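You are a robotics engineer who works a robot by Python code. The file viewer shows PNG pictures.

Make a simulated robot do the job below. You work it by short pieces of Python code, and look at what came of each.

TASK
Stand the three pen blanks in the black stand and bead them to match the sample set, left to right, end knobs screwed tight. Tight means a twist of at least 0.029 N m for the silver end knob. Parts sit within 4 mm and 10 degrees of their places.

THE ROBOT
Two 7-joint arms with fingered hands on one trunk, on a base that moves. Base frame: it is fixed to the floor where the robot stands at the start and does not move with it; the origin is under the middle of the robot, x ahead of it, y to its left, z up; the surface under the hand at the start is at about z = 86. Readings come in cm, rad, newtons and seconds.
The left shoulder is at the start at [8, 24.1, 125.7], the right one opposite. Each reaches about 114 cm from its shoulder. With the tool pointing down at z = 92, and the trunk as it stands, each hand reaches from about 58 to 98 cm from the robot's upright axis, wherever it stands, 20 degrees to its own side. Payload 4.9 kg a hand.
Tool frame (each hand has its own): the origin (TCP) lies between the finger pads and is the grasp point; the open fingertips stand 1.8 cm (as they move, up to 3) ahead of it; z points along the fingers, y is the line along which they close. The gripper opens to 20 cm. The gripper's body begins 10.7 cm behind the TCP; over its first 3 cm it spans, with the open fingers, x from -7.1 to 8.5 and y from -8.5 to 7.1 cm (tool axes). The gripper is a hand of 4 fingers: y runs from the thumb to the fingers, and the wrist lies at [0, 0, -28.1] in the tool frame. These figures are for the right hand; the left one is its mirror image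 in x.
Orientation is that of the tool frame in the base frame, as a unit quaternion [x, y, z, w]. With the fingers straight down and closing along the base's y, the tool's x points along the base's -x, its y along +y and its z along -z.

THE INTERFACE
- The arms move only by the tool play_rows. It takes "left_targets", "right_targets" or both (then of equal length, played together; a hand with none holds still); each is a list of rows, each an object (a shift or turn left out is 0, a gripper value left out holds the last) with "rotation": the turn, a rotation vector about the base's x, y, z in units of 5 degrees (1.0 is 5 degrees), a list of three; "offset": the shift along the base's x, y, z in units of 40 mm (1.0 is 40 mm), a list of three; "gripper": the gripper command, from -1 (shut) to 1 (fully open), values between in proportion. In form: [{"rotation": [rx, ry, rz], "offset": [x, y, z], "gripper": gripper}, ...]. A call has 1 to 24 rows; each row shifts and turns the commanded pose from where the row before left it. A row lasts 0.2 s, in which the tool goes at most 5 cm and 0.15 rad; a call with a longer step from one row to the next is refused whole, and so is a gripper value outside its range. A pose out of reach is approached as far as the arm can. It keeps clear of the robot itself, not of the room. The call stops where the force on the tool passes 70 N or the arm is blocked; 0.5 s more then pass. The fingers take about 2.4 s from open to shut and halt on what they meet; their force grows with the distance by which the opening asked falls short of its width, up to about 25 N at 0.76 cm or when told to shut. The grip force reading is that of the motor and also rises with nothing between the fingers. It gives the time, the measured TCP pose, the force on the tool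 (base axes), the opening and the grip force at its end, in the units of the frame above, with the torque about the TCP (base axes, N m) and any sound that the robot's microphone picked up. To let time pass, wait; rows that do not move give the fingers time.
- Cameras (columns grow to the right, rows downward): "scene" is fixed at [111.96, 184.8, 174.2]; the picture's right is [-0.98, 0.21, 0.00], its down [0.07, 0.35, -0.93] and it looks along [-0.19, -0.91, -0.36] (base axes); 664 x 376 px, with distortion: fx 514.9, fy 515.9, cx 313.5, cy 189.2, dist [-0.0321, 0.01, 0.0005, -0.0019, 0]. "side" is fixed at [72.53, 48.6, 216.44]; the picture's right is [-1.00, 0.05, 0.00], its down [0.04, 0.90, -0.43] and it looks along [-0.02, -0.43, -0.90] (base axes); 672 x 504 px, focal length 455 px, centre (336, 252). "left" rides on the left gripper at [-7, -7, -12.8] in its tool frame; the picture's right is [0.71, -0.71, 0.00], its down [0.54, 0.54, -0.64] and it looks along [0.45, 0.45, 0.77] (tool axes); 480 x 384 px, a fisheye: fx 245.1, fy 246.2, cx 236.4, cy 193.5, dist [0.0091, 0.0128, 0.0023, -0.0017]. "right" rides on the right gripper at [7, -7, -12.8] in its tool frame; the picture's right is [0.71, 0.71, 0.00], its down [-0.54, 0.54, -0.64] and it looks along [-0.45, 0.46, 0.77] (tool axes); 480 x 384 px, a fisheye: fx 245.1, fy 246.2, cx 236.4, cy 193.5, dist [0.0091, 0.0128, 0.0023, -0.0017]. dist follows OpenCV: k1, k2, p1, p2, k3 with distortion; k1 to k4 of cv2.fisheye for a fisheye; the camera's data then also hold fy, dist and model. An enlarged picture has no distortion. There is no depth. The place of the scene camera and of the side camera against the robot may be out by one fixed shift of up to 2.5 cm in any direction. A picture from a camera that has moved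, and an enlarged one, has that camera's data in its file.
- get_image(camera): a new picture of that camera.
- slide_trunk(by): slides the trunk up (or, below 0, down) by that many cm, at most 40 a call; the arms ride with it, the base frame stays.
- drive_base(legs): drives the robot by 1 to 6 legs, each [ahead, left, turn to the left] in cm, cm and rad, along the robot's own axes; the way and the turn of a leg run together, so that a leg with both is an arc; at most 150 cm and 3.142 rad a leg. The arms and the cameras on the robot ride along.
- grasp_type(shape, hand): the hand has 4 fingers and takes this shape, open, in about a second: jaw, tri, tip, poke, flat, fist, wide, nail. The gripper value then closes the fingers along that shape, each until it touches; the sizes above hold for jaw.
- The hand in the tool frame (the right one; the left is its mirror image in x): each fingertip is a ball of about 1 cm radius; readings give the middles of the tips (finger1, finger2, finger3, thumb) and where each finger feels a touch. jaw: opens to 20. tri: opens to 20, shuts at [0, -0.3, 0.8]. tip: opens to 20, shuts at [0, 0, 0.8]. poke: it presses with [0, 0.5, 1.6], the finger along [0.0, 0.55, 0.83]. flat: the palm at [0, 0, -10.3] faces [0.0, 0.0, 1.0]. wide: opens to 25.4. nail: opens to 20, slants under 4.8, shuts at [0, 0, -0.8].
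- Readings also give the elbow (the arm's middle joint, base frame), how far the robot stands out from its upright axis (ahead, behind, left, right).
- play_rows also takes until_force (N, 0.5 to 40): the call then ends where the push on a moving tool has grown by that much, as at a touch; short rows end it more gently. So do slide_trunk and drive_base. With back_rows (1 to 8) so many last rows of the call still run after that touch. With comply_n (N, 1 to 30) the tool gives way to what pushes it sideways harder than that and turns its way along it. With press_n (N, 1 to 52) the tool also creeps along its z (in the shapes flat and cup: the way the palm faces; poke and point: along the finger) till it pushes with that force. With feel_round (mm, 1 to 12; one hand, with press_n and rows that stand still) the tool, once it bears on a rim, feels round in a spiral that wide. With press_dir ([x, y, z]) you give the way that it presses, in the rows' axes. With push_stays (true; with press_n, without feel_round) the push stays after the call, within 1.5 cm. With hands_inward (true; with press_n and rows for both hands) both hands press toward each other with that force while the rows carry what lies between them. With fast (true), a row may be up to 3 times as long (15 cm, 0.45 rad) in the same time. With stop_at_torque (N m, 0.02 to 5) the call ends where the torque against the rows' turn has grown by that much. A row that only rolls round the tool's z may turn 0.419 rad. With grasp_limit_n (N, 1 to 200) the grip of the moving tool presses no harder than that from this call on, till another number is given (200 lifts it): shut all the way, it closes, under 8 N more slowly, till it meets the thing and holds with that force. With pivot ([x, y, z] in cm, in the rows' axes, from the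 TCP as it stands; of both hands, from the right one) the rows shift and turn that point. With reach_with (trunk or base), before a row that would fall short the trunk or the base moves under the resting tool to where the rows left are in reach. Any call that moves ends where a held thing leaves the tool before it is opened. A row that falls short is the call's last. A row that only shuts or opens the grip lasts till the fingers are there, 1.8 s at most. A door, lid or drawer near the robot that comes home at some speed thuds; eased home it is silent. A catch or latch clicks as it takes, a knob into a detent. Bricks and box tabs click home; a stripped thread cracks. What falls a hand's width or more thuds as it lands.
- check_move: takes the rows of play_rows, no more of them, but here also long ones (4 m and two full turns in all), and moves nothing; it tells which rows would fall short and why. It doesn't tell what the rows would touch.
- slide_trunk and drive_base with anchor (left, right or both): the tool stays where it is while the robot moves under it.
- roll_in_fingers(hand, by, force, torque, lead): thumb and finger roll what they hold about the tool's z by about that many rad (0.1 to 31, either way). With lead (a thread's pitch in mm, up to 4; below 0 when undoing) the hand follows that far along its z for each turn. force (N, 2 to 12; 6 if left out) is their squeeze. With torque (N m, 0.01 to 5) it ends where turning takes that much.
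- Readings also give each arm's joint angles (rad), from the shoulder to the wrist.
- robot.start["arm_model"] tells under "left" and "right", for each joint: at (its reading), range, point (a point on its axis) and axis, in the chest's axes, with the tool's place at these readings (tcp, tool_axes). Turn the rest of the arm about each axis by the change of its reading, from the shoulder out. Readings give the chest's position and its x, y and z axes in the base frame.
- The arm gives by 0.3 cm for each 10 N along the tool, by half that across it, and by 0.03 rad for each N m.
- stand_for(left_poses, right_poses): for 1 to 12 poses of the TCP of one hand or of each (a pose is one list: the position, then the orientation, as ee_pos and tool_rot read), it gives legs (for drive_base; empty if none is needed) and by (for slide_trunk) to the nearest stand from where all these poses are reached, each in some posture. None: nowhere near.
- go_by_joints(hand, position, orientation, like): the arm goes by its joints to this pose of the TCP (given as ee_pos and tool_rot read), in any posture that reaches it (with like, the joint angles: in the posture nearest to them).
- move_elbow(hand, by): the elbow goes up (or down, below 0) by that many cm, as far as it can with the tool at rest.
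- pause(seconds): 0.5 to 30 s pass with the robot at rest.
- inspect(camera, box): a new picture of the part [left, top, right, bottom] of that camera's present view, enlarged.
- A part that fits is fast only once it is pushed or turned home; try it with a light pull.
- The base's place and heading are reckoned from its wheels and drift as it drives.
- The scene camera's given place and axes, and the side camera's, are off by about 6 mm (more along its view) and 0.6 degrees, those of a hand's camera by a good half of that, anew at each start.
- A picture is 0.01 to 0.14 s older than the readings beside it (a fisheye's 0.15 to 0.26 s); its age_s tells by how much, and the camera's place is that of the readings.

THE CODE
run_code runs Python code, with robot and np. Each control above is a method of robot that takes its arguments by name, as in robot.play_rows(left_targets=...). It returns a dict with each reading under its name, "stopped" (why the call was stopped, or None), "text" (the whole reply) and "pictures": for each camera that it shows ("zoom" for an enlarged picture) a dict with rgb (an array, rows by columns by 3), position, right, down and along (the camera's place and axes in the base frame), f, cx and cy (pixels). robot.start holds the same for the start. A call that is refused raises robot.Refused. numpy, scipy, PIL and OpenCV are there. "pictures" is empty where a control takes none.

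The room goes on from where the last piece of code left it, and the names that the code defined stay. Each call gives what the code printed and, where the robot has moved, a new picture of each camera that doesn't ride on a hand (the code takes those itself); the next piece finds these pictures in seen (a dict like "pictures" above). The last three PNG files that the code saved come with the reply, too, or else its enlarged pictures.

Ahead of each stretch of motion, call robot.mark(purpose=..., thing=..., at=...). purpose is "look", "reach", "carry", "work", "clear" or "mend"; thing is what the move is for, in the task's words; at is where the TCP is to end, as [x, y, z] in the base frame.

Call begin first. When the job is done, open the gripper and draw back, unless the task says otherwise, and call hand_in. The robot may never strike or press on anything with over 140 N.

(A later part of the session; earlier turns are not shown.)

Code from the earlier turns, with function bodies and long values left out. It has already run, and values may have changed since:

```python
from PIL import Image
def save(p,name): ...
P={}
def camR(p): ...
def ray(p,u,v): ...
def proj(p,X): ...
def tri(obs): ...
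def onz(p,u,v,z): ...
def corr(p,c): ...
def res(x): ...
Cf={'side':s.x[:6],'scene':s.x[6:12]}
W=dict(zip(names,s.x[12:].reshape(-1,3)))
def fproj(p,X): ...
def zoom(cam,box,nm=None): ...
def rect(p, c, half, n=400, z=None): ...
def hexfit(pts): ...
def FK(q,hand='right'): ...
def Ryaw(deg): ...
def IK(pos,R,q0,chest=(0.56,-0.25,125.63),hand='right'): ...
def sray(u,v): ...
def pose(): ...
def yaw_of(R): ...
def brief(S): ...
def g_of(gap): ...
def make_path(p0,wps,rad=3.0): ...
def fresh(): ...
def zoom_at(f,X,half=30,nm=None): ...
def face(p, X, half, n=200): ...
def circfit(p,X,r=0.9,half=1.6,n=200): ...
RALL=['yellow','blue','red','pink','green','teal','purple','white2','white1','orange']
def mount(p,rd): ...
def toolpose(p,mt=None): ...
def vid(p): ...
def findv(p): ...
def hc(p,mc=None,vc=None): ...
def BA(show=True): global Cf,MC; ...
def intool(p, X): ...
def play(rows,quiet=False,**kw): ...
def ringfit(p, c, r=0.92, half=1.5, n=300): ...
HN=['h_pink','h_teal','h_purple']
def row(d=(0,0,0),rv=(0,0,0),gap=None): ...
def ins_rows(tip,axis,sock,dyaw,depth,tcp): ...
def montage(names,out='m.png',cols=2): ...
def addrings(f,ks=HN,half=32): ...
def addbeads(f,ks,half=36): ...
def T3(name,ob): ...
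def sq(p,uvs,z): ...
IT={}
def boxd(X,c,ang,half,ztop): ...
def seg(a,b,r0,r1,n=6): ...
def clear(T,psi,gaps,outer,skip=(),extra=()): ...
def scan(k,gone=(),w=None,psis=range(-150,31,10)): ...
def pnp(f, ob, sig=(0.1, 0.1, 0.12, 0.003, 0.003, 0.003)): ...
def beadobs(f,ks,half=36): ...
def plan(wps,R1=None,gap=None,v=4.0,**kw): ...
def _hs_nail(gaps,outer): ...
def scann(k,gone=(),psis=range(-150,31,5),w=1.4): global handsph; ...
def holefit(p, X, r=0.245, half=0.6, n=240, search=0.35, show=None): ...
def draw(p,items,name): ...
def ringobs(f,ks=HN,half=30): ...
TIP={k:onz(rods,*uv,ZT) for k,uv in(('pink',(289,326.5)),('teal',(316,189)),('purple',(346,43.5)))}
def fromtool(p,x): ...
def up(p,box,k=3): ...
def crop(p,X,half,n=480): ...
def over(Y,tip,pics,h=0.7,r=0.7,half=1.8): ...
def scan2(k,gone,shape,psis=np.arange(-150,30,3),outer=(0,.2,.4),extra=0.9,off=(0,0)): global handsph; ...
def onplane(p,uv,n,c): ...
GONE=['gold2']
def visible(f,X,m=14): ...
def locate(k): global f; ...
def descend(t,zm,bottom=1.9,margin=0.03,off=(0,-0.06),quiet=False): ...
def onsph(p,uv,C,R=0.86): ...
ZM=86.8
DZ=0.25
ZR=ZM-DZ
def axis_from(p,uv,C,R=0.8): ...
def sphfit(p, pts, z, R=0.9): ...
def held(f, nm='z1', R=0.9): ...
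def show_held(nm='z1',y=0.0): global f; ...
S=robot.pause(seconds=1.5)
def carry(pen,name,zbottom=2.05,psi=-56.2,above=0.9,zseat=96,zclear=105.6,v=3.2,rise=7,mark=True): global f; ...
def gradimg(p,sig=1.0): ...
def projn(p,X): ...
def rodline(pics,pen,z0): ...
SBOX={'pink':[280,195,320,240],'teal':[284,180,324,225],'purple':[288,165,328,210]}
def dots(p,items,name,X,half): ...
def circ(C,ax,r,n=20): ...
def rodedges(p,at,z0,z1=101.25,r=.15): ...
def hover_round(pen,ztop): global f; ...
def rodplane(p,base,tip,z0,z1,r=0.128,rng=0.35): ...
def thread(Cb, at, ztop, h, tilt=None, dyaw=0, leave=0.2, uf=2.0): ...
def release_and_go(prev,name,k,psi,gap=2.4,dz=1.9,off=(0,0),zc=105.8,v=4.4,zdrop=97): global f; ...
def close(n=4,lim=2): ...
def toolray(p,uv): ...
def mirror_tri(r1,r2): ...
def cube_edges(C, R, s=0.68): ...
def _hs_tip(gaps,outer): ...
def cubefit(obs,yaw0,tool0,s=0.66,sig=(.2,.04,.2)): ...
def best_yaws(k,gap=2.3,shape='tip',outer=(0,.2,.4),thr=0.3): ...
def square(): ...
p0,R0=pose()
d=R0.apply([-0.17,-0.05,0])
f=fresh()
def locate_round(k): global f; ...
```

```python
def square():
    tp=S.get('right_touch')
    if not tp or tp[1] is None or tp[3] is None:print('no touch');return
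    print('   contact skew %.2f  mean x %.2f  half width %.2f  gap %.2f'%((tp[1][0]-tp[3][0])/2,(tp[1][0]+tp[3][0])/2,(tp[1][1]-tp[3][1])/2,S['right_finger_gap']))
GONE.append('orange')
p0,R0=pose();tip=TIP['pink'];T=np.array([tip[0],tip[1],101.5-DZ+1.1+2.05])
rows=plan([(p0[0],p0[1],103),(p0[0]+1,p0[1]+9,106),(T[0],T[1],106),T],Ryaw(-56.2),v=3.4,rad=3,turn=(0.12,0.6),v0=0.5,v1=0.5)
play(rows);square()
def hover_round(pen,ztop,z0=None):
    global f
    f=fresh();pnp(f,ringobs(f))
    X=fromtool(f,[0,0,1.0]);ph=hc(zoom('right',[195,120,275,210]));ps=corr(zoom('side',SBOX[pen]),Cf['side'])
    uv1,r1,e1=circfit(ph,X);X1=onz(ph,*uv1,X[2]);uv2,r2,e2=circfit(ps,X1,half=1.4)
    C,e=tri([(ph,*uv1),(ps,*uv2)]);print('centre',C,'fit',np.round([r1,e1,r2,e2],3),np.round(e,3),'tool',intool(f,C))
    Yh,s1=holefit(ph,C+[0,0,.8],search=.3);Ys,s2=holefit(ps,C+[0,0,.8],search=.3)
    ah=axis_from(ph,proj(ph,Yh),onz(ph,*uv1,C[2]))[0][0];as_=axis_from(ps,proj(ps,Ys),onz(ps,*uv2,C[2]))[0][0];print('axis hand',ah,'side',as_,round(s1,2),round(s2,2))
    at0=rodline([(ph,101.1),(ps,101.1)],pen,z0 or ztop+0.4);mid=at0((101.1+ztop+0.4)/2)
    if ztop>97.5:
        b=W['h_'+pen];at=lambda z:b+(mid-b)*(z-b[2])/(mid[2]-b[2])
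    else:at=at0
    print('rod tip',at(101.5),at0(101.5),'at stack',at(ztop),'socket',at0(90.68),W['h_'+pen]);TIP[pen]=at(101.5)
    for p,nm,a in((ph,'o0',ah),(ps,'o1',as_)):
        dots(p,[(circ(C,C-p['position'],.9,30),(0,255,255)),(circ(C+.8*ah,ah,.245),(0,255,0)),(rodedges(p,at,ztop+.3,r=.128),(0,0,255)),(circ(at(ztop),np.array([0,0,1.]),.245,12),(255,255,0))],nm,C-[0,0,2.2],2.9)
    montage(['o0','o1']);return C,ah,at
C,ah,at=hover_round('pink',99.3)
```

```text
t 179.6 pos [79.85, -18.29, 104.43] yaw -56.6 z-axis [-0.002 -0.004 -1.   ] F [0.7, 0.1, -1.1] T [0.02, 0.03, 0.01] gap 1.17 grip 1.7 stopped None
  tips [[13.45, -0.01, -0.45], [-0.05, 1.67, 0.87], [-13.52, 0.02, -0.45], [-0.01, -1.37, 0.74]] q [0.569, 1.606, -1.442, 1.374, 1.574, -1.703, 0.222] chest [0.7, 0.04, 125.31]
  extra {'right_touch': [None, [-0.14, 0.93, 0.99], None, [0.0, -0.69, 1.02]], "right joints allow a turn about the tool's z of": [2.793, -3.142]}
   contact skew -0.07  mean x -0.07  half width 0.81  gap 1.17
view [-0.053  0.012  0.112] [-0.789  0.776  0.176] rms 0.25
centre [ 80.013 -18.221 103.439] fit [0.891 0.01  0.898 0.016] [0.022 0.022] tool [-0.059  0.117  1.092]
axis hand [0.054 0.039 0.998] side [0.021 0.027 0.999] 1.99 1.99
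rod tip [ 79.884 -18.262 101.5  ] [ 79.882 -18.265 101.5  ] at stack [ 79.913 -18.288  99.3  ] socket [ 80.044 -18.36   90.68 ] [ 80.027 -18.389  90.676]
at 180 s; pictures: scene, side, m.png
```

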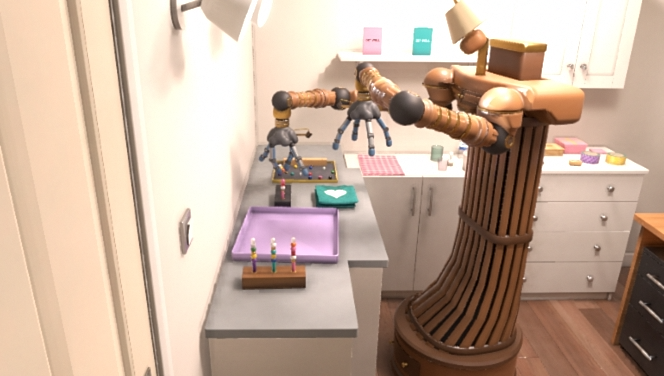

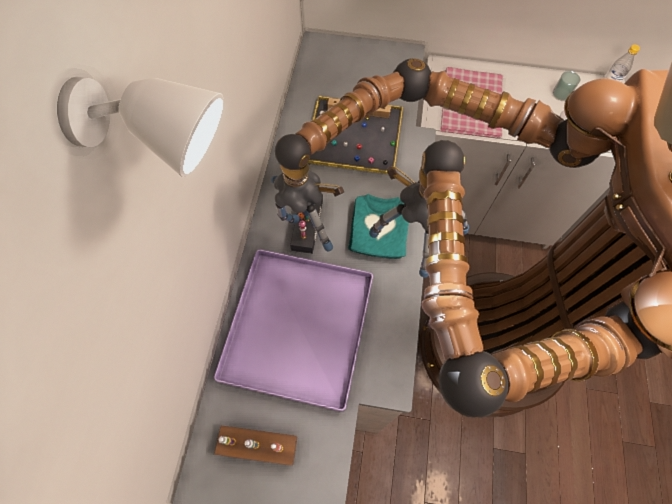

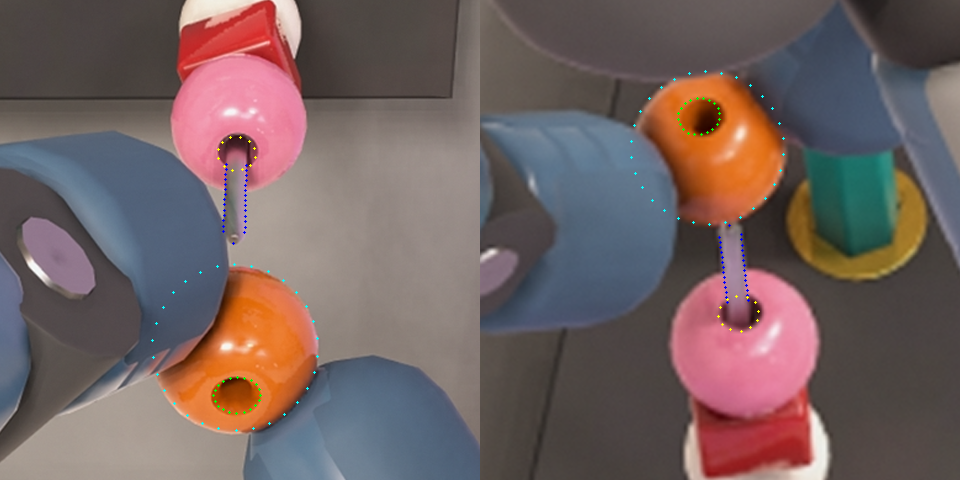

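```python
thread(C-0.8*np.array([0.037,0.033,0.998]),at,99.3,1.6,leave=0.12)
f=fresh();zoom('right',[195,115,275,215],'z1')
```

```text
12 rows; shift [-0.099 -0.015  0.   ] turn [0. 0. 0.] down 3.22
t 182.5 pos [79.72, -18.27, 101.32] yaw -56.6 z-axis [-0.001 -0.002 -1.   ] F [1.2, -0.4, -0.7] T [0.01, -0.01, -0.01] gap 1.06 grip 2.4 stopped None
  tips [[13.45, -0.01, -0.45], [0.03, 1.69, 0.88], [-13.52, 0.02, -0.45], [-0.01, -1.53, 0.85]] q [0.576, 1.557, -1.468, 1.389, 1.532, -1.669, 0.225] chest [0.7, -0.12, 125.89]
  extra {'right_touch': [None, [-0.08, 0.94, 1.0], None, [0.0, -0.67, 1.02]], "right joints allow a turn about the tool's z of": [2.793, -3.142]}
went down 3.11
at 182 s; pictures: scene, side, z1.png
```

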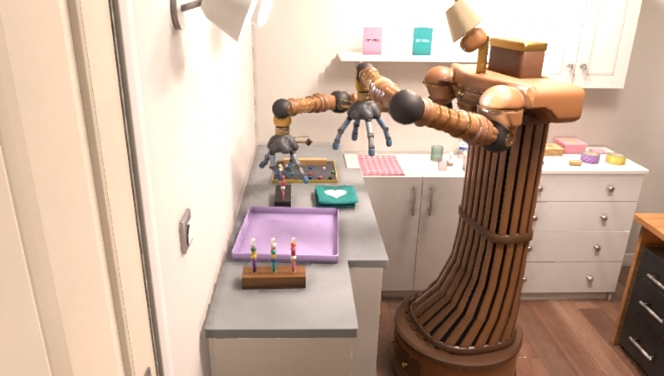

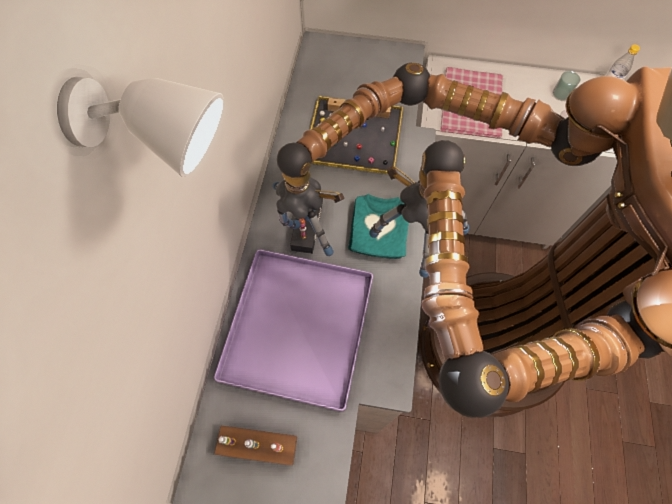

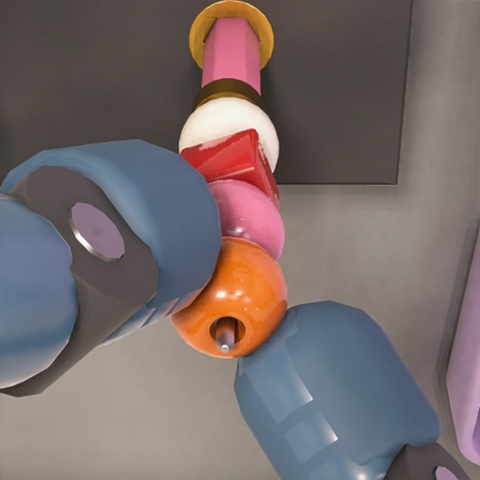

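```python
play([row(gap=2.6)],quiet=True)
p0,R0=pose();d=R0.apply([-0.06,0.1,0])+[0.03,-0.02,0];d[2]=0
robot.mark(purpose='work',thing='red cube bead',at=(p0+d+[0,0,-3.66]).tolist())
play(plan([p0+d+[0,0,-3.66]],Ryaw(-84),v=1.2,turn=(0,0.8),v0=0.3,v1=0.3))
f=fresh();save(f,'r.png');zoom('right',[195,125,275,225],'z1');zoom('side',SBOX['pink'],'zd')
```

```text
t 185.7 pos [79.95, -18.29, 97.52] yaw -83.7 z-axis [ 0.    -0.003 -1.   ] F [0.4, 0.1, -0.4] T [-0.01, 0.01, 0.0] gap 2.5 grip 0.1 stopped None
  tips [[14.27, -0.03, -1.05], [-0.05, 2.3, 0.85], [-14.57, -0.08, -1.24], [-0.02, -2.2, 0.78]] q [0.574, 1.513, -1.489, 1.382, 1.494, -1.639, 0.693] chest [0.71, -0.01, 125.97]
  extra {"right joints allow a turn about the tool's z of": [2.269, -3.665]}
at 186 s; pictures: scene, side, r.png, z1.png, zd.png
```

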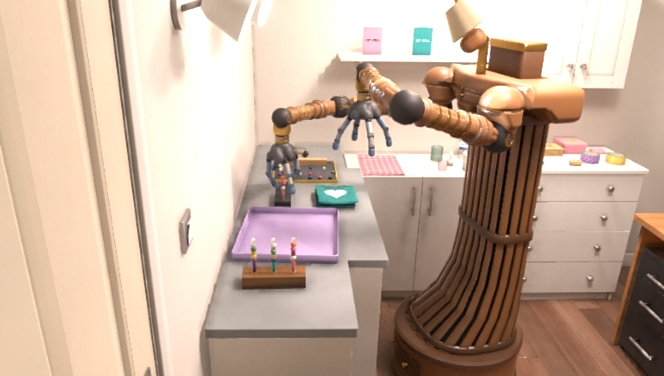

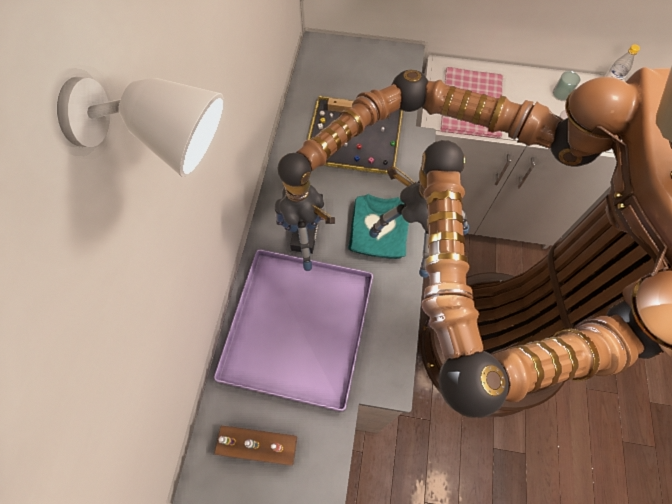

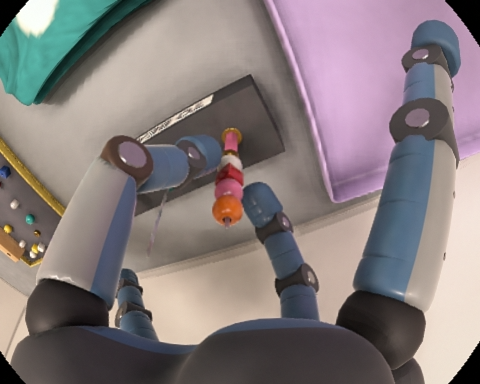

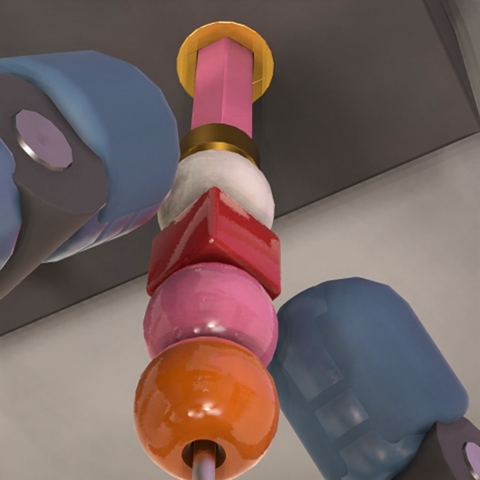

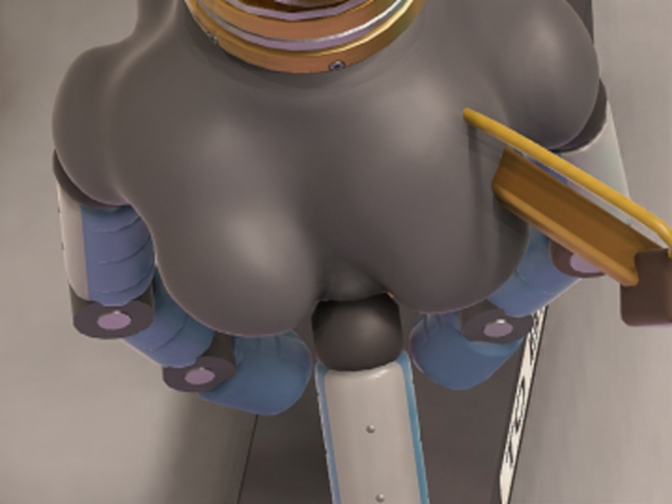

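```python
pnp(f,ringobs(f,['h_pink']))
h1=hc(P['z1'])
Cc,Rc=cubefit([(h1,(1,1,1),(211,241)),(h1,(1,-1,1),(278,297)),(h1,(-1,1,1),(149,291)),(h1,(1,1,-1),(214,189)),(h1,(1,-1,-1),(277,240)),(h1,(-1,1,-1),(155,239))],96,np.array([0,0,0.6]),sig=(.2,.2,.15))
S=robot.roll_in_fingers(hand='right',by=0.3,force=2);brief(S);print(S['text'][-400:])
f=fresh();zoom('right',[195,125,275,225],'z1')
```

```text
view [ 0.005  0.129 -0.052] [2.276 0.15  0.766] rms 0.08
cube [ 80.099 -18.475  96.763] tool [-0.27   0.052  0.841] yaw 96.1 axis [ 0.001 -0.013  1.   ] rms 1.00
t 222.7 pos [79.87, -18.31, 97.81] yaw -142.6 z-axis [-0.017  0.007 -1.   ] F [-0.5, -0.2, -0.1] T [-0.03, 0.01, 0.0] gap 12.89 grip 0.2 stopped None
  tips [[14.54, 0.01, -1.27], [0.0, 7.47, 0.85], [-14.57, -0.08, -1.24], [0.09, -7.4, 0.78]] q [0.529, 1.325, -1.223, 1.368, 1.258, -1.854, 1.672] chest [0.71, -0.0, 126.02]
  extra {'left_mean force': [0.05, -0.16, 0.0], 'right_mean force': [-0.12, -0.24, 0.08], 'fingers rolled': 0.297, 'strokes': 2}
 [0.09, -7.4, 0.78]]
right_joint angles: [0.529, 1.325, -1.223, 1.368, 1.258, -1.854, 1.672]
right_elbow: [47.77, -42.73, 116.34]
trunk travel left (down, up): [-27.6, 56.4]
robot x, y, heading: [-0.01, -0.2, 0.001]
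stands out: [93.2, 30.0, 42.8, 52.1]
chest position: [0.71, -0.0, 126.02]
chest axes: [[1.0, 0.0, -0.0054], [0.0, 1.0, 0.0007], [0.0054, -0.0007, 1.0]]
fingers rolled: 0.297
strokes: 2
at 223 s; pictures: scene, side, z1.png
```

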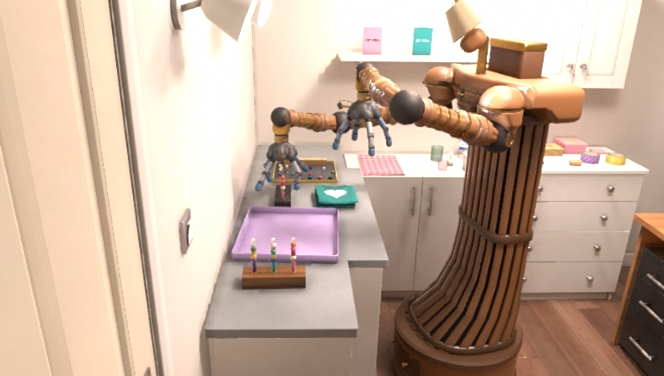

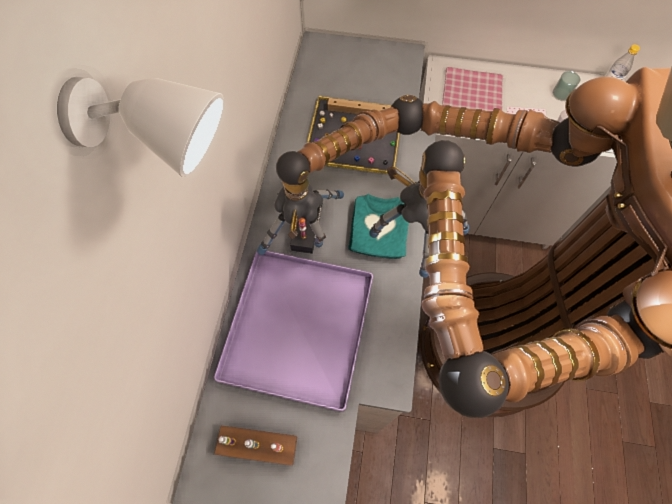

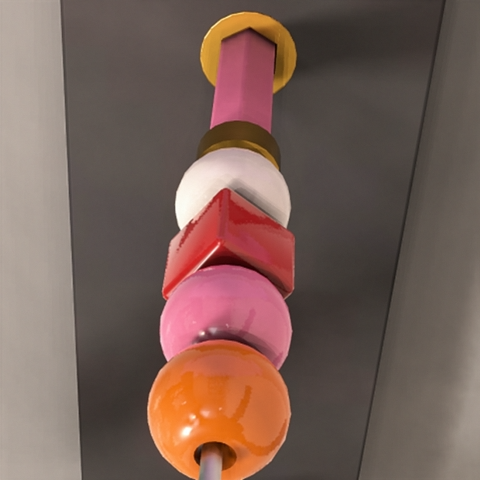

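```python
print(S['text'])
save(f,'r.png');zoom('scene',[262,160,312,210],'zs');zoom('side',[270,170,350,260],'zd')
```

```text
t: 222.7
left_ee_pos: [49.5, -5.23, 116.64]
left_tool_rot: [0.0, 1.0, 0.001, -0.001]
left_contact_force: [0.1, 1.0, -0.3]
left_mean force: [0.05, -0.16, 0.0]
left_ft_torque: [0.05, 0.0, 0.02]
left_finger_gap: 19.99
left_grasp_force: 0.0
left_shape: jaw
left_fingertips: [[-10.98, 0.06, 0.8], [-0.04, 11.07, 0.85], [10.99, 0.04, 0.72], [0.08, -10.87, 0.88]]
left_joint angles: [0.384, 1.883, -1.34, 1.995, -1.194, 1.644, 0.091]
left_elbow: [48.53, 36.16, 140.81]
right_ee_pos: [79.87, -18.31, 97.81]
right_tool_rot: [0.947, 0.321, -0.007, -0.006]
right_contact_force: [-0.5, -0.2, -0.1]
right_mean force: [-0.12, -0.24, 0.08]
right_ft_torque: [-0.03, 0.01, 0.0]
right_finger_gap: 12.89
right_grasp_force: 0.2
right_shape: tip
right_fingertips: [[14.54, 0.01, -1.27], [0.0, 7.47, 0.85], [-14.57, -0.08, -1.24], [0.09, -7.4, 0.78]]
right_joint angles: [0.529, 1.325, -1.223, 1.368, 1.258, -1.854, 1.672]
right_elbow: [47.77, -42.73, 116.34]
trunk travel left (down, up): [-27.6, 56.4]
robot x, y, heading: [-0.01, -0.2, 0.001]
stands out: [93.2, 30.0, 42.8, 52.1]
chest position: [0.71, -0.0, 126.02]
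chest axes: [[1.0, 0.0, -0.0054], [0.0, 1.0, 0.0007], [0.0054, -0.0007, 1.0]]
fingers rolled: 0.297
strokes: 2
at 223 s; pictures: r.png, zs.png, zd.png
```

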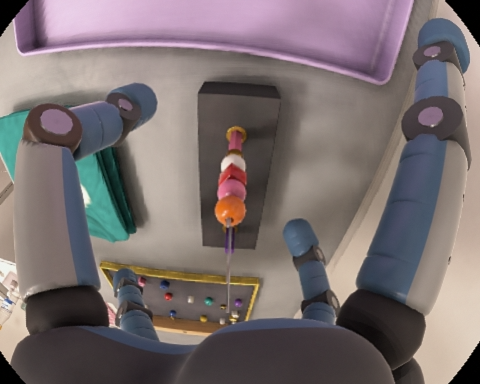

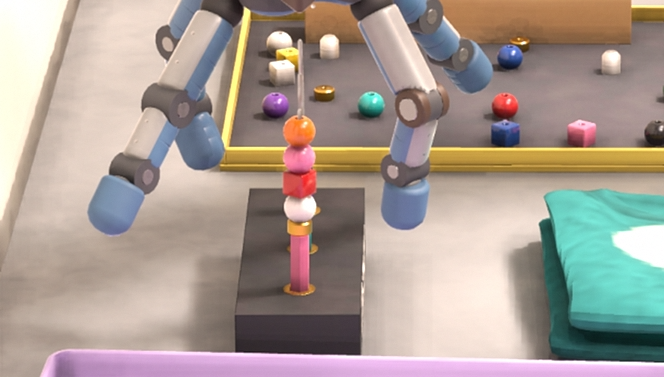

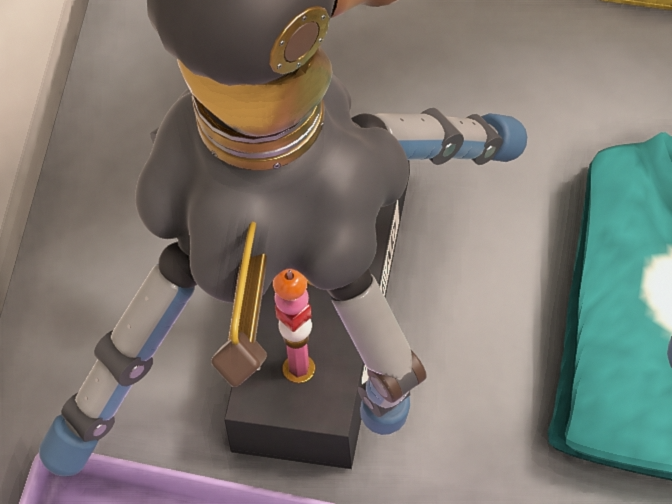

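```python
zs=corr(P['zs'],Cf['scene']);zd=corr(P['zd'],Cf['side'])
print('scene corners',[proj(zs,W[k]).round(1) for k in('sc1','sc2','sc3','sc4')],'sockets',[proj(zs,W[k]).round(1) for k in HN])
print('side',[proj(zd,W[k]).round(1) for k in('sc3','sc4','h_pink')])
uv,rr,e,ok=ringfit(zd,W['h_pink']);print('pink socket now',onz(zd,*uv,W['h_pink'][2]),W['h_pink'])
print('rod tips predicted',[proj(zs,TIP[k]).round(1) for k in TIP])
a=zoom('side',[200,235,400,420],'big');b=robot.start['pictures']['side'];c=robot.get_image(camera='side')['pictures']['side']
d=np.abs(np.asarray(b['rgb'],float)-np.asarray(c['rgb'],float)).max(-1);Image.fromarray(np.clip(d*3,0,255).astype(np.uint8)).save('diff.png')
zoom('right',[200,200,260,320],'z2');zoom('scene',[274,165,292,200],'zs2')
```

```text
scene corners [array([248.9, 188.9]), array([364., 188.]), array([234.9, 314.7]), array([360.1, 314.9])] sockets [array([298.9, 288.6]), array([301.9, 248.4]), array([304.6, 210.5])]
side [array([225.6, 419.6]), array([350.1, 437. ]), array([299.6, 368. ])]
pink socket now [ 80.064 -18.38   90.676] [ 80.027 -18.389  90.676]
rod tips predicted [array([298.8, 110.7]), array([297.3,  75. ]), array([299.8,  39.2])]
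at 223 s; pictures: diff.png, z2.png, zs2.png
```

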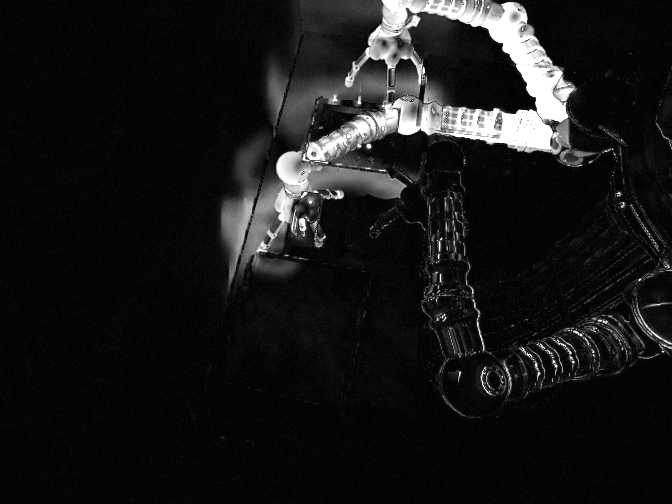

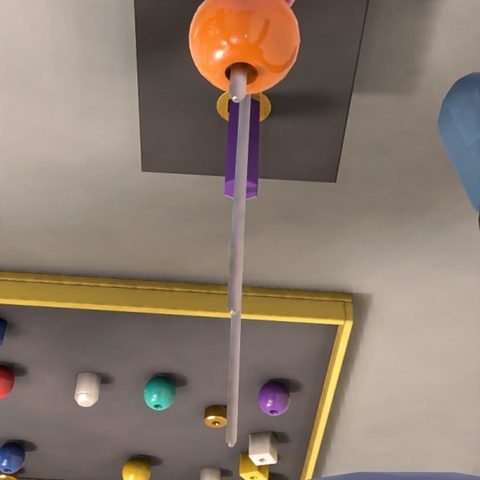

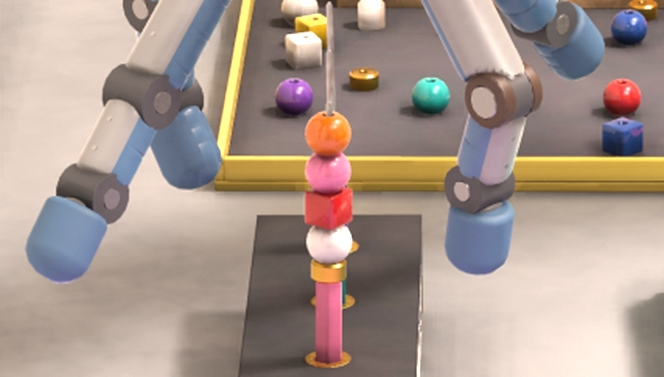

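```python
zoom('right',[190,70,295,175],'z3');h3=hc(P['z3']);print(proj(h3,W['sc3']),proj(h3,W['sc4']))
ob=ringobs(f,['h_pink'])+beadobs(f,['red','teal','purple'],half=20)
pnp(f,ob)
h1=hc(P['z1'])
Cc,Rc=cubefit([(h1,(1,1,1),(221,242)),(h1,(1,-1,1),(292,295)),(h1,(-1,1,1),(164,295)),(h1,(1,1,-1),(225,188)),(h1,(1,-1,-1),(294,236)),(h1,(-1,1,-1),(170,240))],37.4,np.array([0,0,0.9]),sig=(.2,.2,.15))
C0=fromtool(f,[0,0,-2.2]);uv,rr,e=circfit(h1,C0);Xo=onz(h1,*uv,100.1);print('orange',Xo,rr,intool(f,Xo))
print('purple tip',onz(hc(P['z2']),231,444,101.5),'teal tip',onz(hc(P['z2']),233,311,101.5))
```

```text
[403.881 139.573] [ 40.998 114.081]
skip purple 0.8834009192060951 0.00807159820938131
view [ 0.031  0.206 -0.   ] [-0.507  0.439 -0.422] rms 0.15
cube [ 79.881 -18.501  97.136] tool [-0.109  0.203  0.847] yaw 41.4 axis [-0.023 -0.038  0.999] rms 0.93
orange [ 79.84  -18.622 100.1  ] 0.898495996952287 [-0.239  0.237 -2.118]
purple tip [ 77.81  -30.674 101.5  ] teal tip [ 78.793 -24.646 101.5  ]
at 223 s; pictures: z3.png
```

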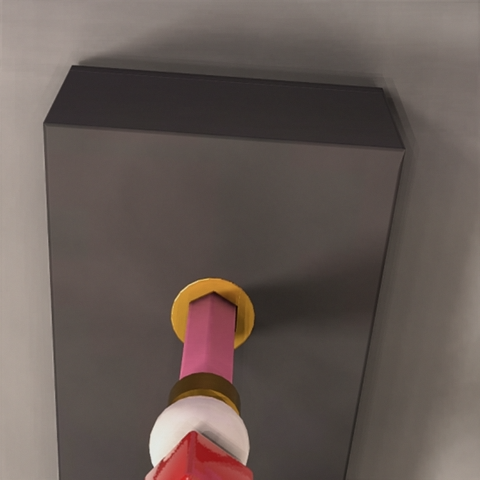

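```python
p0,R0=pose();d=R0.apply([-0.15,0.22,0]);d[2]=-0.25
robot.mark(purpose='mend',thing='red cube bead',at=(p0+d).tolist())
w=(Ryaw(-145)*R0.inv()).as_rotvec()
play([row(d/2,w/2,gap=2.0),row(d/2,w/2),row(gap=2.0)])
f=fresh();zoom('right',[195,125,275,225],'z1')
```

```text
t 223.8 pos [79.94, -18.41, 97.52] yaw -144.8 z-axis [ 0.  0. -1.] F [-0.9, -1.1, 0.0] T [0.01, 0.01, 0.02] gap 6.8 grip 0.1 stopped None
  tips [[14.54, 0.01, -1.27], [0.08, 4.49, 0.82], [-14.57, -0.08, -1.24], [0.0, -4.33, 0.81]] q [0.552, 1.356, -1.278, 1.386, 1.297, -1.806, 1.728] chest [0.72, -0.1, 125.71]
  extra {"right joints allow a turn about the tool's z of": [1.396, -4.712]}
at 224 s; pictures: scene, side, z1.png
```

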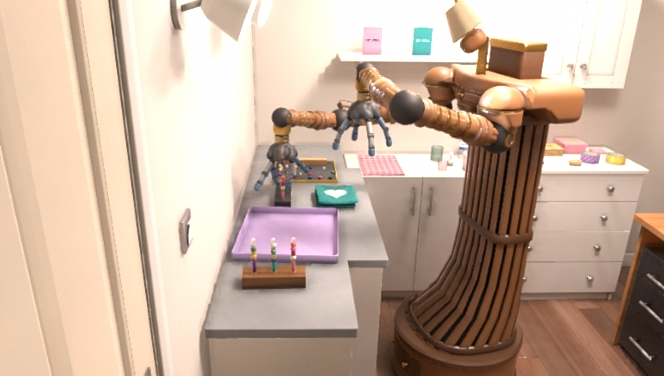

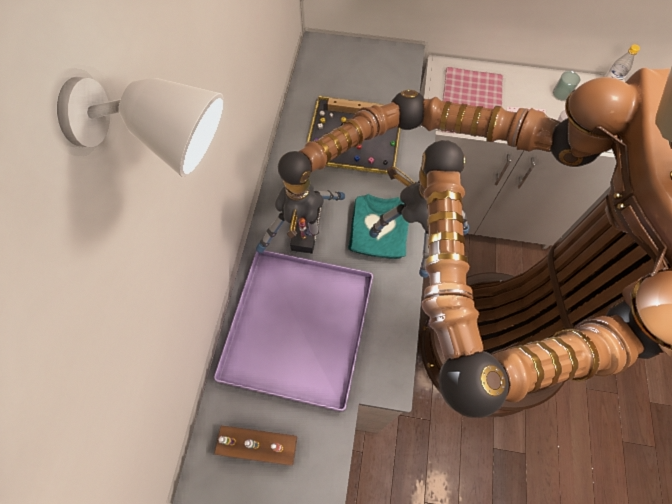

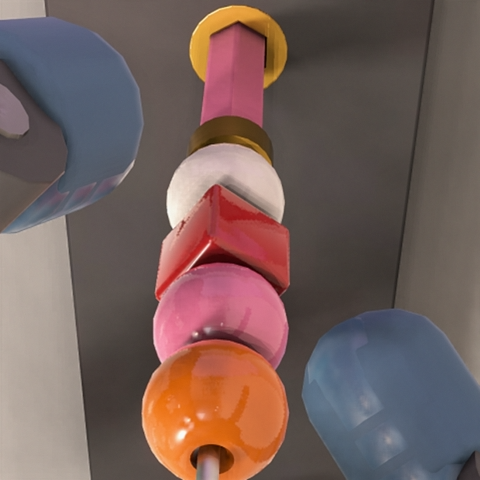

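```python
play([row(gap=2.0)],quiet=True);close(4,2);square()
f=fresh();zoom('right',[195,125,275,225],'z1')
```

```text
t 226.6 pos [79.94, -18.42, 97.52] yaw -144.8 z-axis [-0.001  0.002 -1.   ] F [-0.6, 0.1, -0.3] T [0.0, 0.0, 0.02] gap 1.14 grip 2.1 stopped None
  tips [[13.72, 0.01, -0.59], [-0.05, 1.53, 0.8], [-13.68, -0.02, -0.59], [0.02, -1.55, 0.8]] q [0.552, 1.356, -1.278, 1.386, 1.297, -1.806, 1.728] chest [0.71, -0.11, 125.71]
  extra {'left_mean force': [-0.03, 0.09, 0.1], 'right_mean force': [0.1, -0.17, 0.14], 'right_touch': [None, [-0.14, 0.71, 0.8], None, [0.09, -0.64, 0.81]], "right joints allow a turn about the tool's z of": [1.396, -4.712]}
   contact skew -0.12  mean x -0.03  half width 0.68  gap 1.14
at 227 s; pictures: scene, side, z1.png
```

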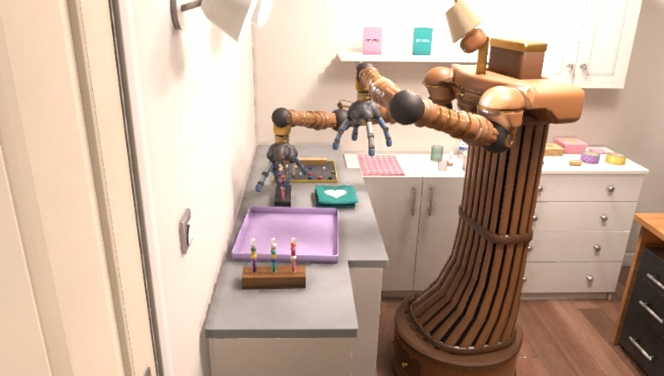

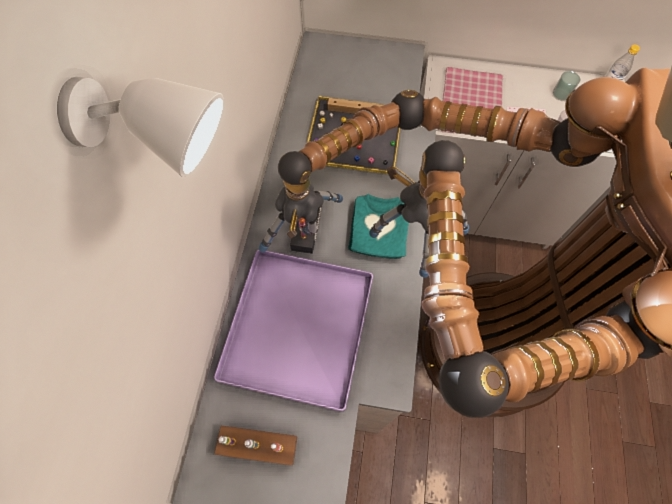

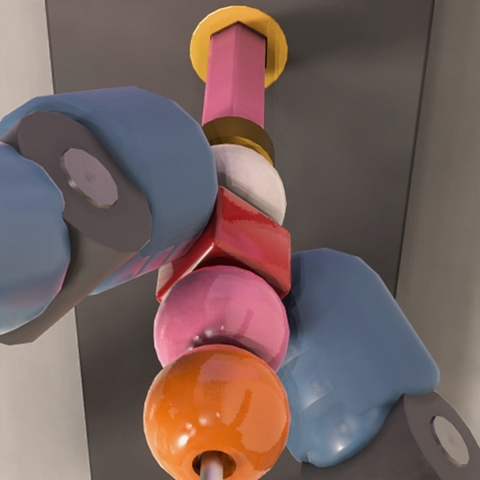

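```python
a=np.radians(36);ws=np.array([.1,.2,.22,.22,.16,.1])
play([row(rv=[0,0,a*k]) for k in ws],stop_at_torque=0.2)
play([row([0,0,0.001],gap=1.5),row([0,0,0.001]),row([0,0,0.001],gap=2.6),row([0,0,0.001])])
f=fresh();zoom('right',[195,125,275,225],'z1')
```

```text
t 228.2 pos [80.05, -18.61, 97.6] yaw -109.2 z-axis [ 0.002 -0.003 -1.   ] F [0.1, 0.4, -0.4] T [0.02, -0.01, -0.01] gap 1.16 grip 2.0 stopped None
  tips [[13.72, 0.01, -0.59], [-0.01, 1.47, 0.8], [-13.68, -0.02, -0.59], [0.02, -1.55, 0.8]] q [0.559, 1.379, -1.312, 1.389, 1.323, -1.78, 1.11] chest [0.72, -0.08, 125.88]
  extra {'right_touch': [None, [-0.07, 0.7, 0.76], None, [0.13, -0.68, 0.82]], "right joints allow a turn about the tool's z of": [1.92, -4.014]}
t 230.1 pos [80.04, -18.58, 97.59] yaw -109.2 z-axis [ 0.  0. -1.] F [0.3, 0.6, 0.4] T [-0.01, 0.02, -0.03] gap 2.61 grip 0.0 stopped None
  tips [[14.41, -0.01, -1.13], [-0.05, 2.29, 0.79], [-14.41, -0.02, -1.09], [-0.04, -2.2, 0.81]] q [0.559, 1.379, -1.311, 1.389, 1.323, -1.78, 1.112] chest [0.72, -0.08, 125.88]
  extra {'left_mean force': [-0.1, -0.08, 0.14], 'right_mean force': [0.05, 0.0, -0.01], "right joints allow a turn about the tool's z of": [1.92, -4.014]}
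at 230 s; pictures: scene, side, z1.png
```

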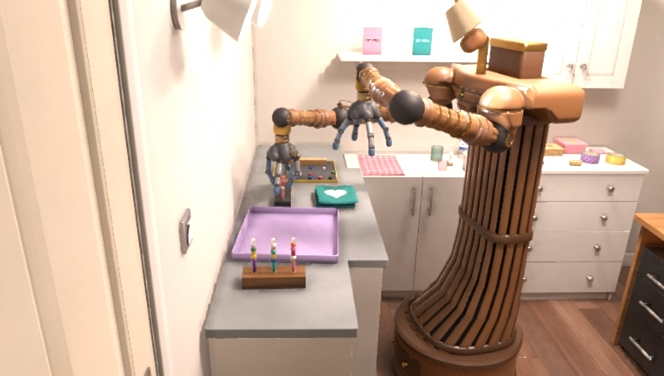

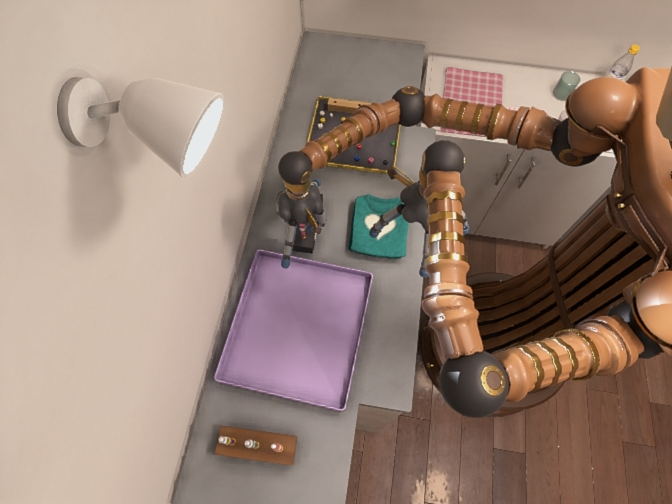

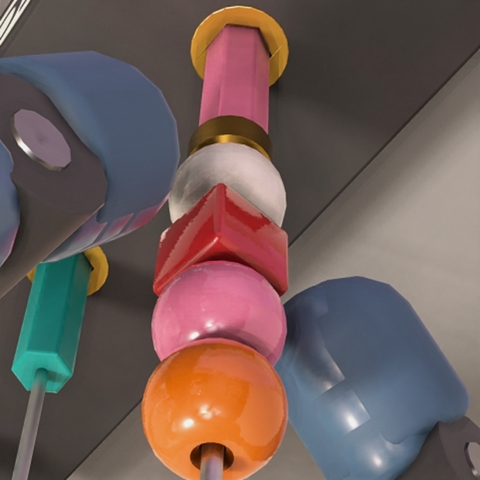

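```python
pnp(f,ringobs(f,['h_pink','h_teal']))
h1=hc(P['z1'])
Cc,Rc=cubefit([(h1,(1,1,1),(218,236)),(h1,(1,-1,1),(285,291)),(h1,(-1,1,1),(156,290)),(h1,(1,1,-1),(222,185)),(h1,(1,-1,-1),(286,235)),(h1,(-1,1,-1),(163,236))],71,np.array([0,0,0.7]),sig=(.2,.2,.15))
a,b=onz(h1,480,47,90.68),onz(h1,68,480,90.68);print('stand edge',np.degrees(np.arctan2(*(a-b)[1::-1])))
a,b=onz(h1,218,236,Cc[2]+.7),onz(h1,156,290,Cc[2]+.7);c=onz(h1,285,291,Cc[2]+.7);print(np.degrees(np.arctan2(*(a-b)[1::-1])),np.degrees(np.arctan2(*(a-c)[1::-1])))
best_yaws('blue',thr=0.6)
```

```text
skip h_teal 0.912 0.002 0.3333333333333333
view [-0.069  0.027 -0.037] [ 0.677  1.288 -0.432] rms 0.05
cube [ 79.98  -18.726  96.85 ] tool [-0.136  0.089  0.845] yaw 72.2 axis [-0.018 -0.015  1.   ] rms 0.59
stand edge 79.23802740926595
72.37021760601385 160.51885526805762
blue [(-126, 0.77), (-123, 0.98), (-120, 1.18), (-117, 1.36), (-114, 1.29), (-111, 0.76), (-96, 0.69), (-93, 1.14), (-90, 0.74), (-81, 0.64), (-78, 0.75)]
  best (1.36, np.int64(-117), [(2.11, 'knobB'), (1.36, 'rim-v')])
at 230 s; pictures: 552_zoom.png, 553_zoom.png
```

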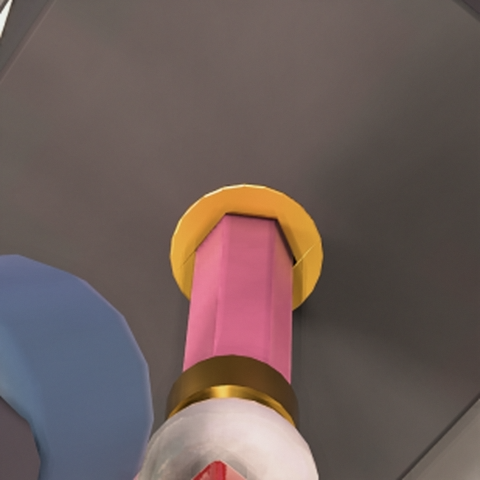

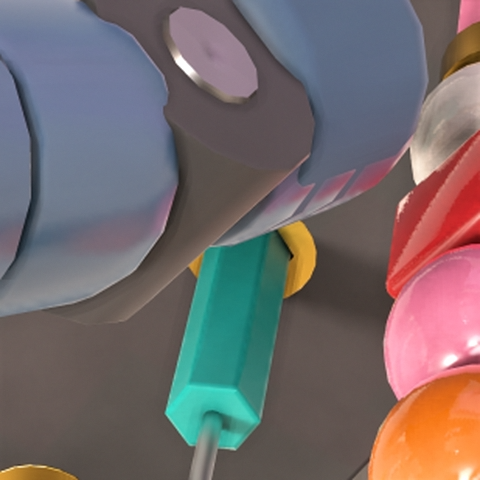

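```python
def go_to(name,k,psi,gap=None,dz=1.9,off=(0,0),zc=105.8,v=4.4,zdrop=97):
    global f
    T=np.r_[IT[k]['c'][:2]+off,ZR+1.95];robot.mark(purpose='reach',thing=name,at=T.tolist())
    p0,R0=pose();u=np.r_[p0[:2]-T[:2],0];L=np.linalg.norm(u);u/=L
    mid=np.r_[(T+u*min(8,L*0.3))[:2],zc-1]
    rows=plan([(p0[0],p0[1],zc+1),mid,(T[0],T[1],zdrop),T+[0,0,dz]],Ryaw(psi),v=v,rad=2.6,turn=(0.2,0.85),v0=0.8,v1=0.5)
    if gap is not None:rows[3]['gripper']=g_of(gap)
    play(rows);f=fresh()
go_to('blue round bead','blue',-117,gap=2.2)
t,zm=locate_round('blue')
```

```text
t 234.1 pos [57.43, -64.78, 90.35] yaw -117.1 z-axis [ 0.002  0.001 -1.   ] F [-0.2, 0.6, 0.4] T [-0.01, 0.01, 0.0] gap 2.04 grip 0.0 stopped None
  tips [[14.33, -0.08, -1.07], [0.01, 2.18, 0.94], [-14.51, 0.0, -1.24], [0.03, -2.11, 0.82]] q [1.494, 1.426, -1.581, 1.67, 1.424, -1.571, 0.649] chest [0.46, -0.23, 125.74]
  extra {"right joints allow a turn about the tool's z of": [2.443, -3.665]}
skip teal 0.8802199617748993 0.03752519619110025
skip purple 0.9022849389624347 0.040106848560634976
view [ 0.092 -0.033  0.264] [-0.731 -0.965 -1.286] rms 0.32
fit 0.891 0.004 in tool [0.228 0.089 3.074] mat at 4.12
at 234 s; pictures: scene, side, d1.png
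```

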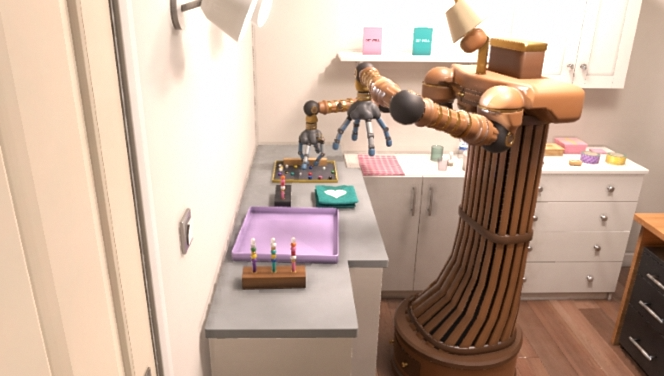

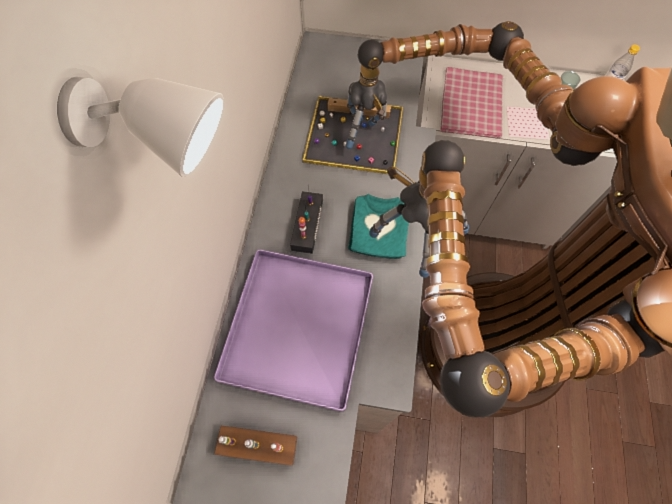

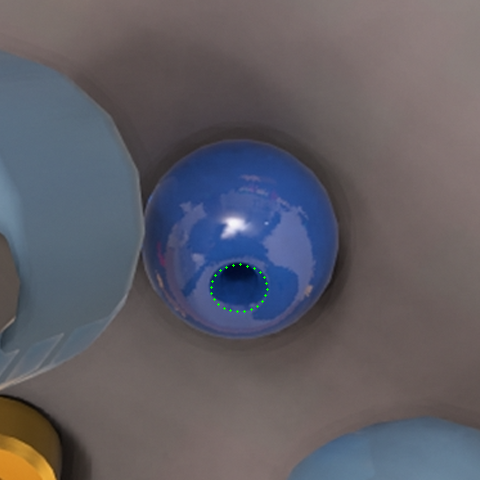

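```python
descend(t,zm,bottom=1.97,margin=0.05,off=(0,-0.02))
t,zm=locate_round('blue')
```

```text
t 236.1 pos [57.68, -64.6, 88.38] yaw -117.1 z-axis [ 0.003 -0.001 -1.   ] F [0.1, -0.6, 1.9] T [-0.02, 0.04, -0.02] gap 2.05 grip 0.0 stopped stopped in row 7 (right hand): the force on the tool changed by as much as was asked; the commanded pose now lies on the row's line, as far along as the tool got
  tips [[14.33, -0.08, -1.07], [-0.04, 1.99, 0.78], [-14.51, 0.0, -1.24], [0.03, -2.11, 0.82]] q [1.485, 1.414, -1.607, 1.658, 1.408, -1.543, 0.649] chest [0.5, -0.4, 125.71]
  extra {'right_touch': [None, [-0.1, 1.91, 1.99], None, [-0.17, -2.19, 2.01]], "right joints allow a turn about the tool's z of": [2.443, -3.665], 'stopped in row 7 (right hand)': "the force on the tool changed by as much as was asked; the commanded pose now lies on the row's line, as far along as the tool got"}
skip teal 0.8774432679102826 0.052863766039674555
skip purple 0.8975280648883419 0.036360636636509666
view [-0.063 -0.081 -0.136] [-0.473  1.203  0.306] rms 0.1
fit 0.893 0.006 in tool [-0.044 -0.039  0.884] mat at 1.93
at 236 s; pictures: scene, side, d1.png
```

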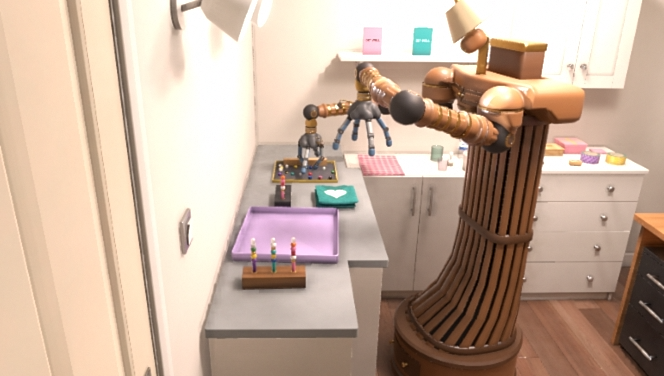

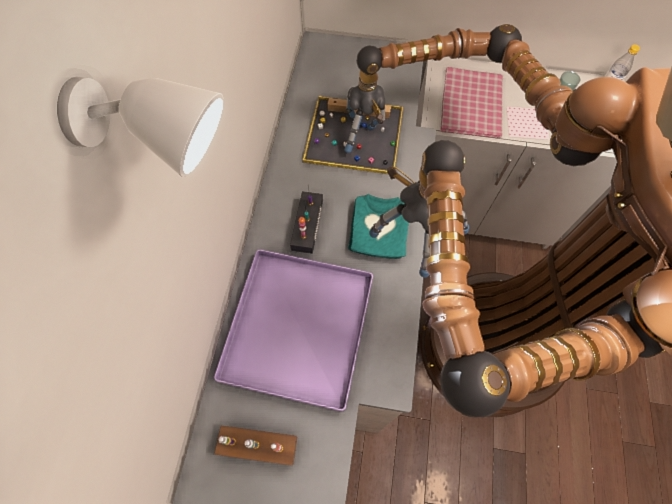

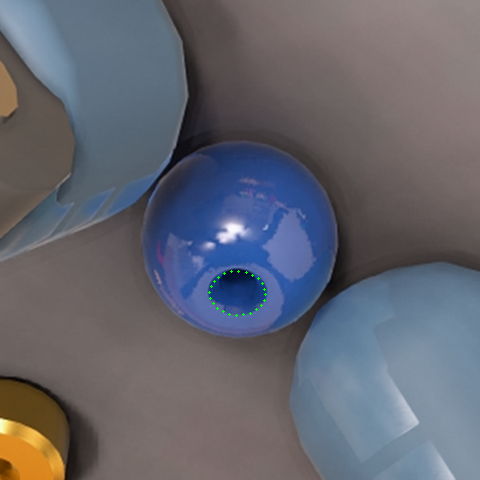

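```python
def close2(t,up=0.08,lim=2):
    p0,R0=pose();d=R0.apply([t[0],0,0]);d[2]=up
    play([dict(row(d),gripper=-1)]+[dict(row([0,0,0.001]),gripper=-1)]*2,grasp_limit_n=lim);square()
close2(t,0.1);show_held('z1',y=-0.03)
```

```text
t 237.2 pos [57.79, -64.74, 88.49] yaw -117.1 z-axis [ 0.002  0.001 -1.   ] F [-1.5, -0.5, 0.4] T [0.0, 0.0, 0.0] gap 1.35 grip 2.2 stopped None
  tips [[14.03, -0.02, -0.78], [-0.07, 1.59, 0.78], [-14.03, 0.0, -0.94], [-0.09, -1.59, 0.82]] q [1.485, 1.414, -1.606, 1.656, 1.41, -1.545, 0.648] chest [0.51, -0.42, 125.71]
  extra {'left_mean force': [-0.09, 0.04, -0.06], 'right_mean force': [-0.35, -0.22, 0.18], 'right_touch': [None, [0.07, 0.81, 0.95], None, [-0.08, -0.79, 0.98]], "right joints allow a turn about the tool's z of": [2.443, -3.665]}
   contact skew 0.08  mean x -0.00  half width 0.80  gap 1.35
   bead at y=-0.03: [-0.027 -0.03   0.991] 0.896 0.009
at 237 s; pictures: scene, side, z1.png
```

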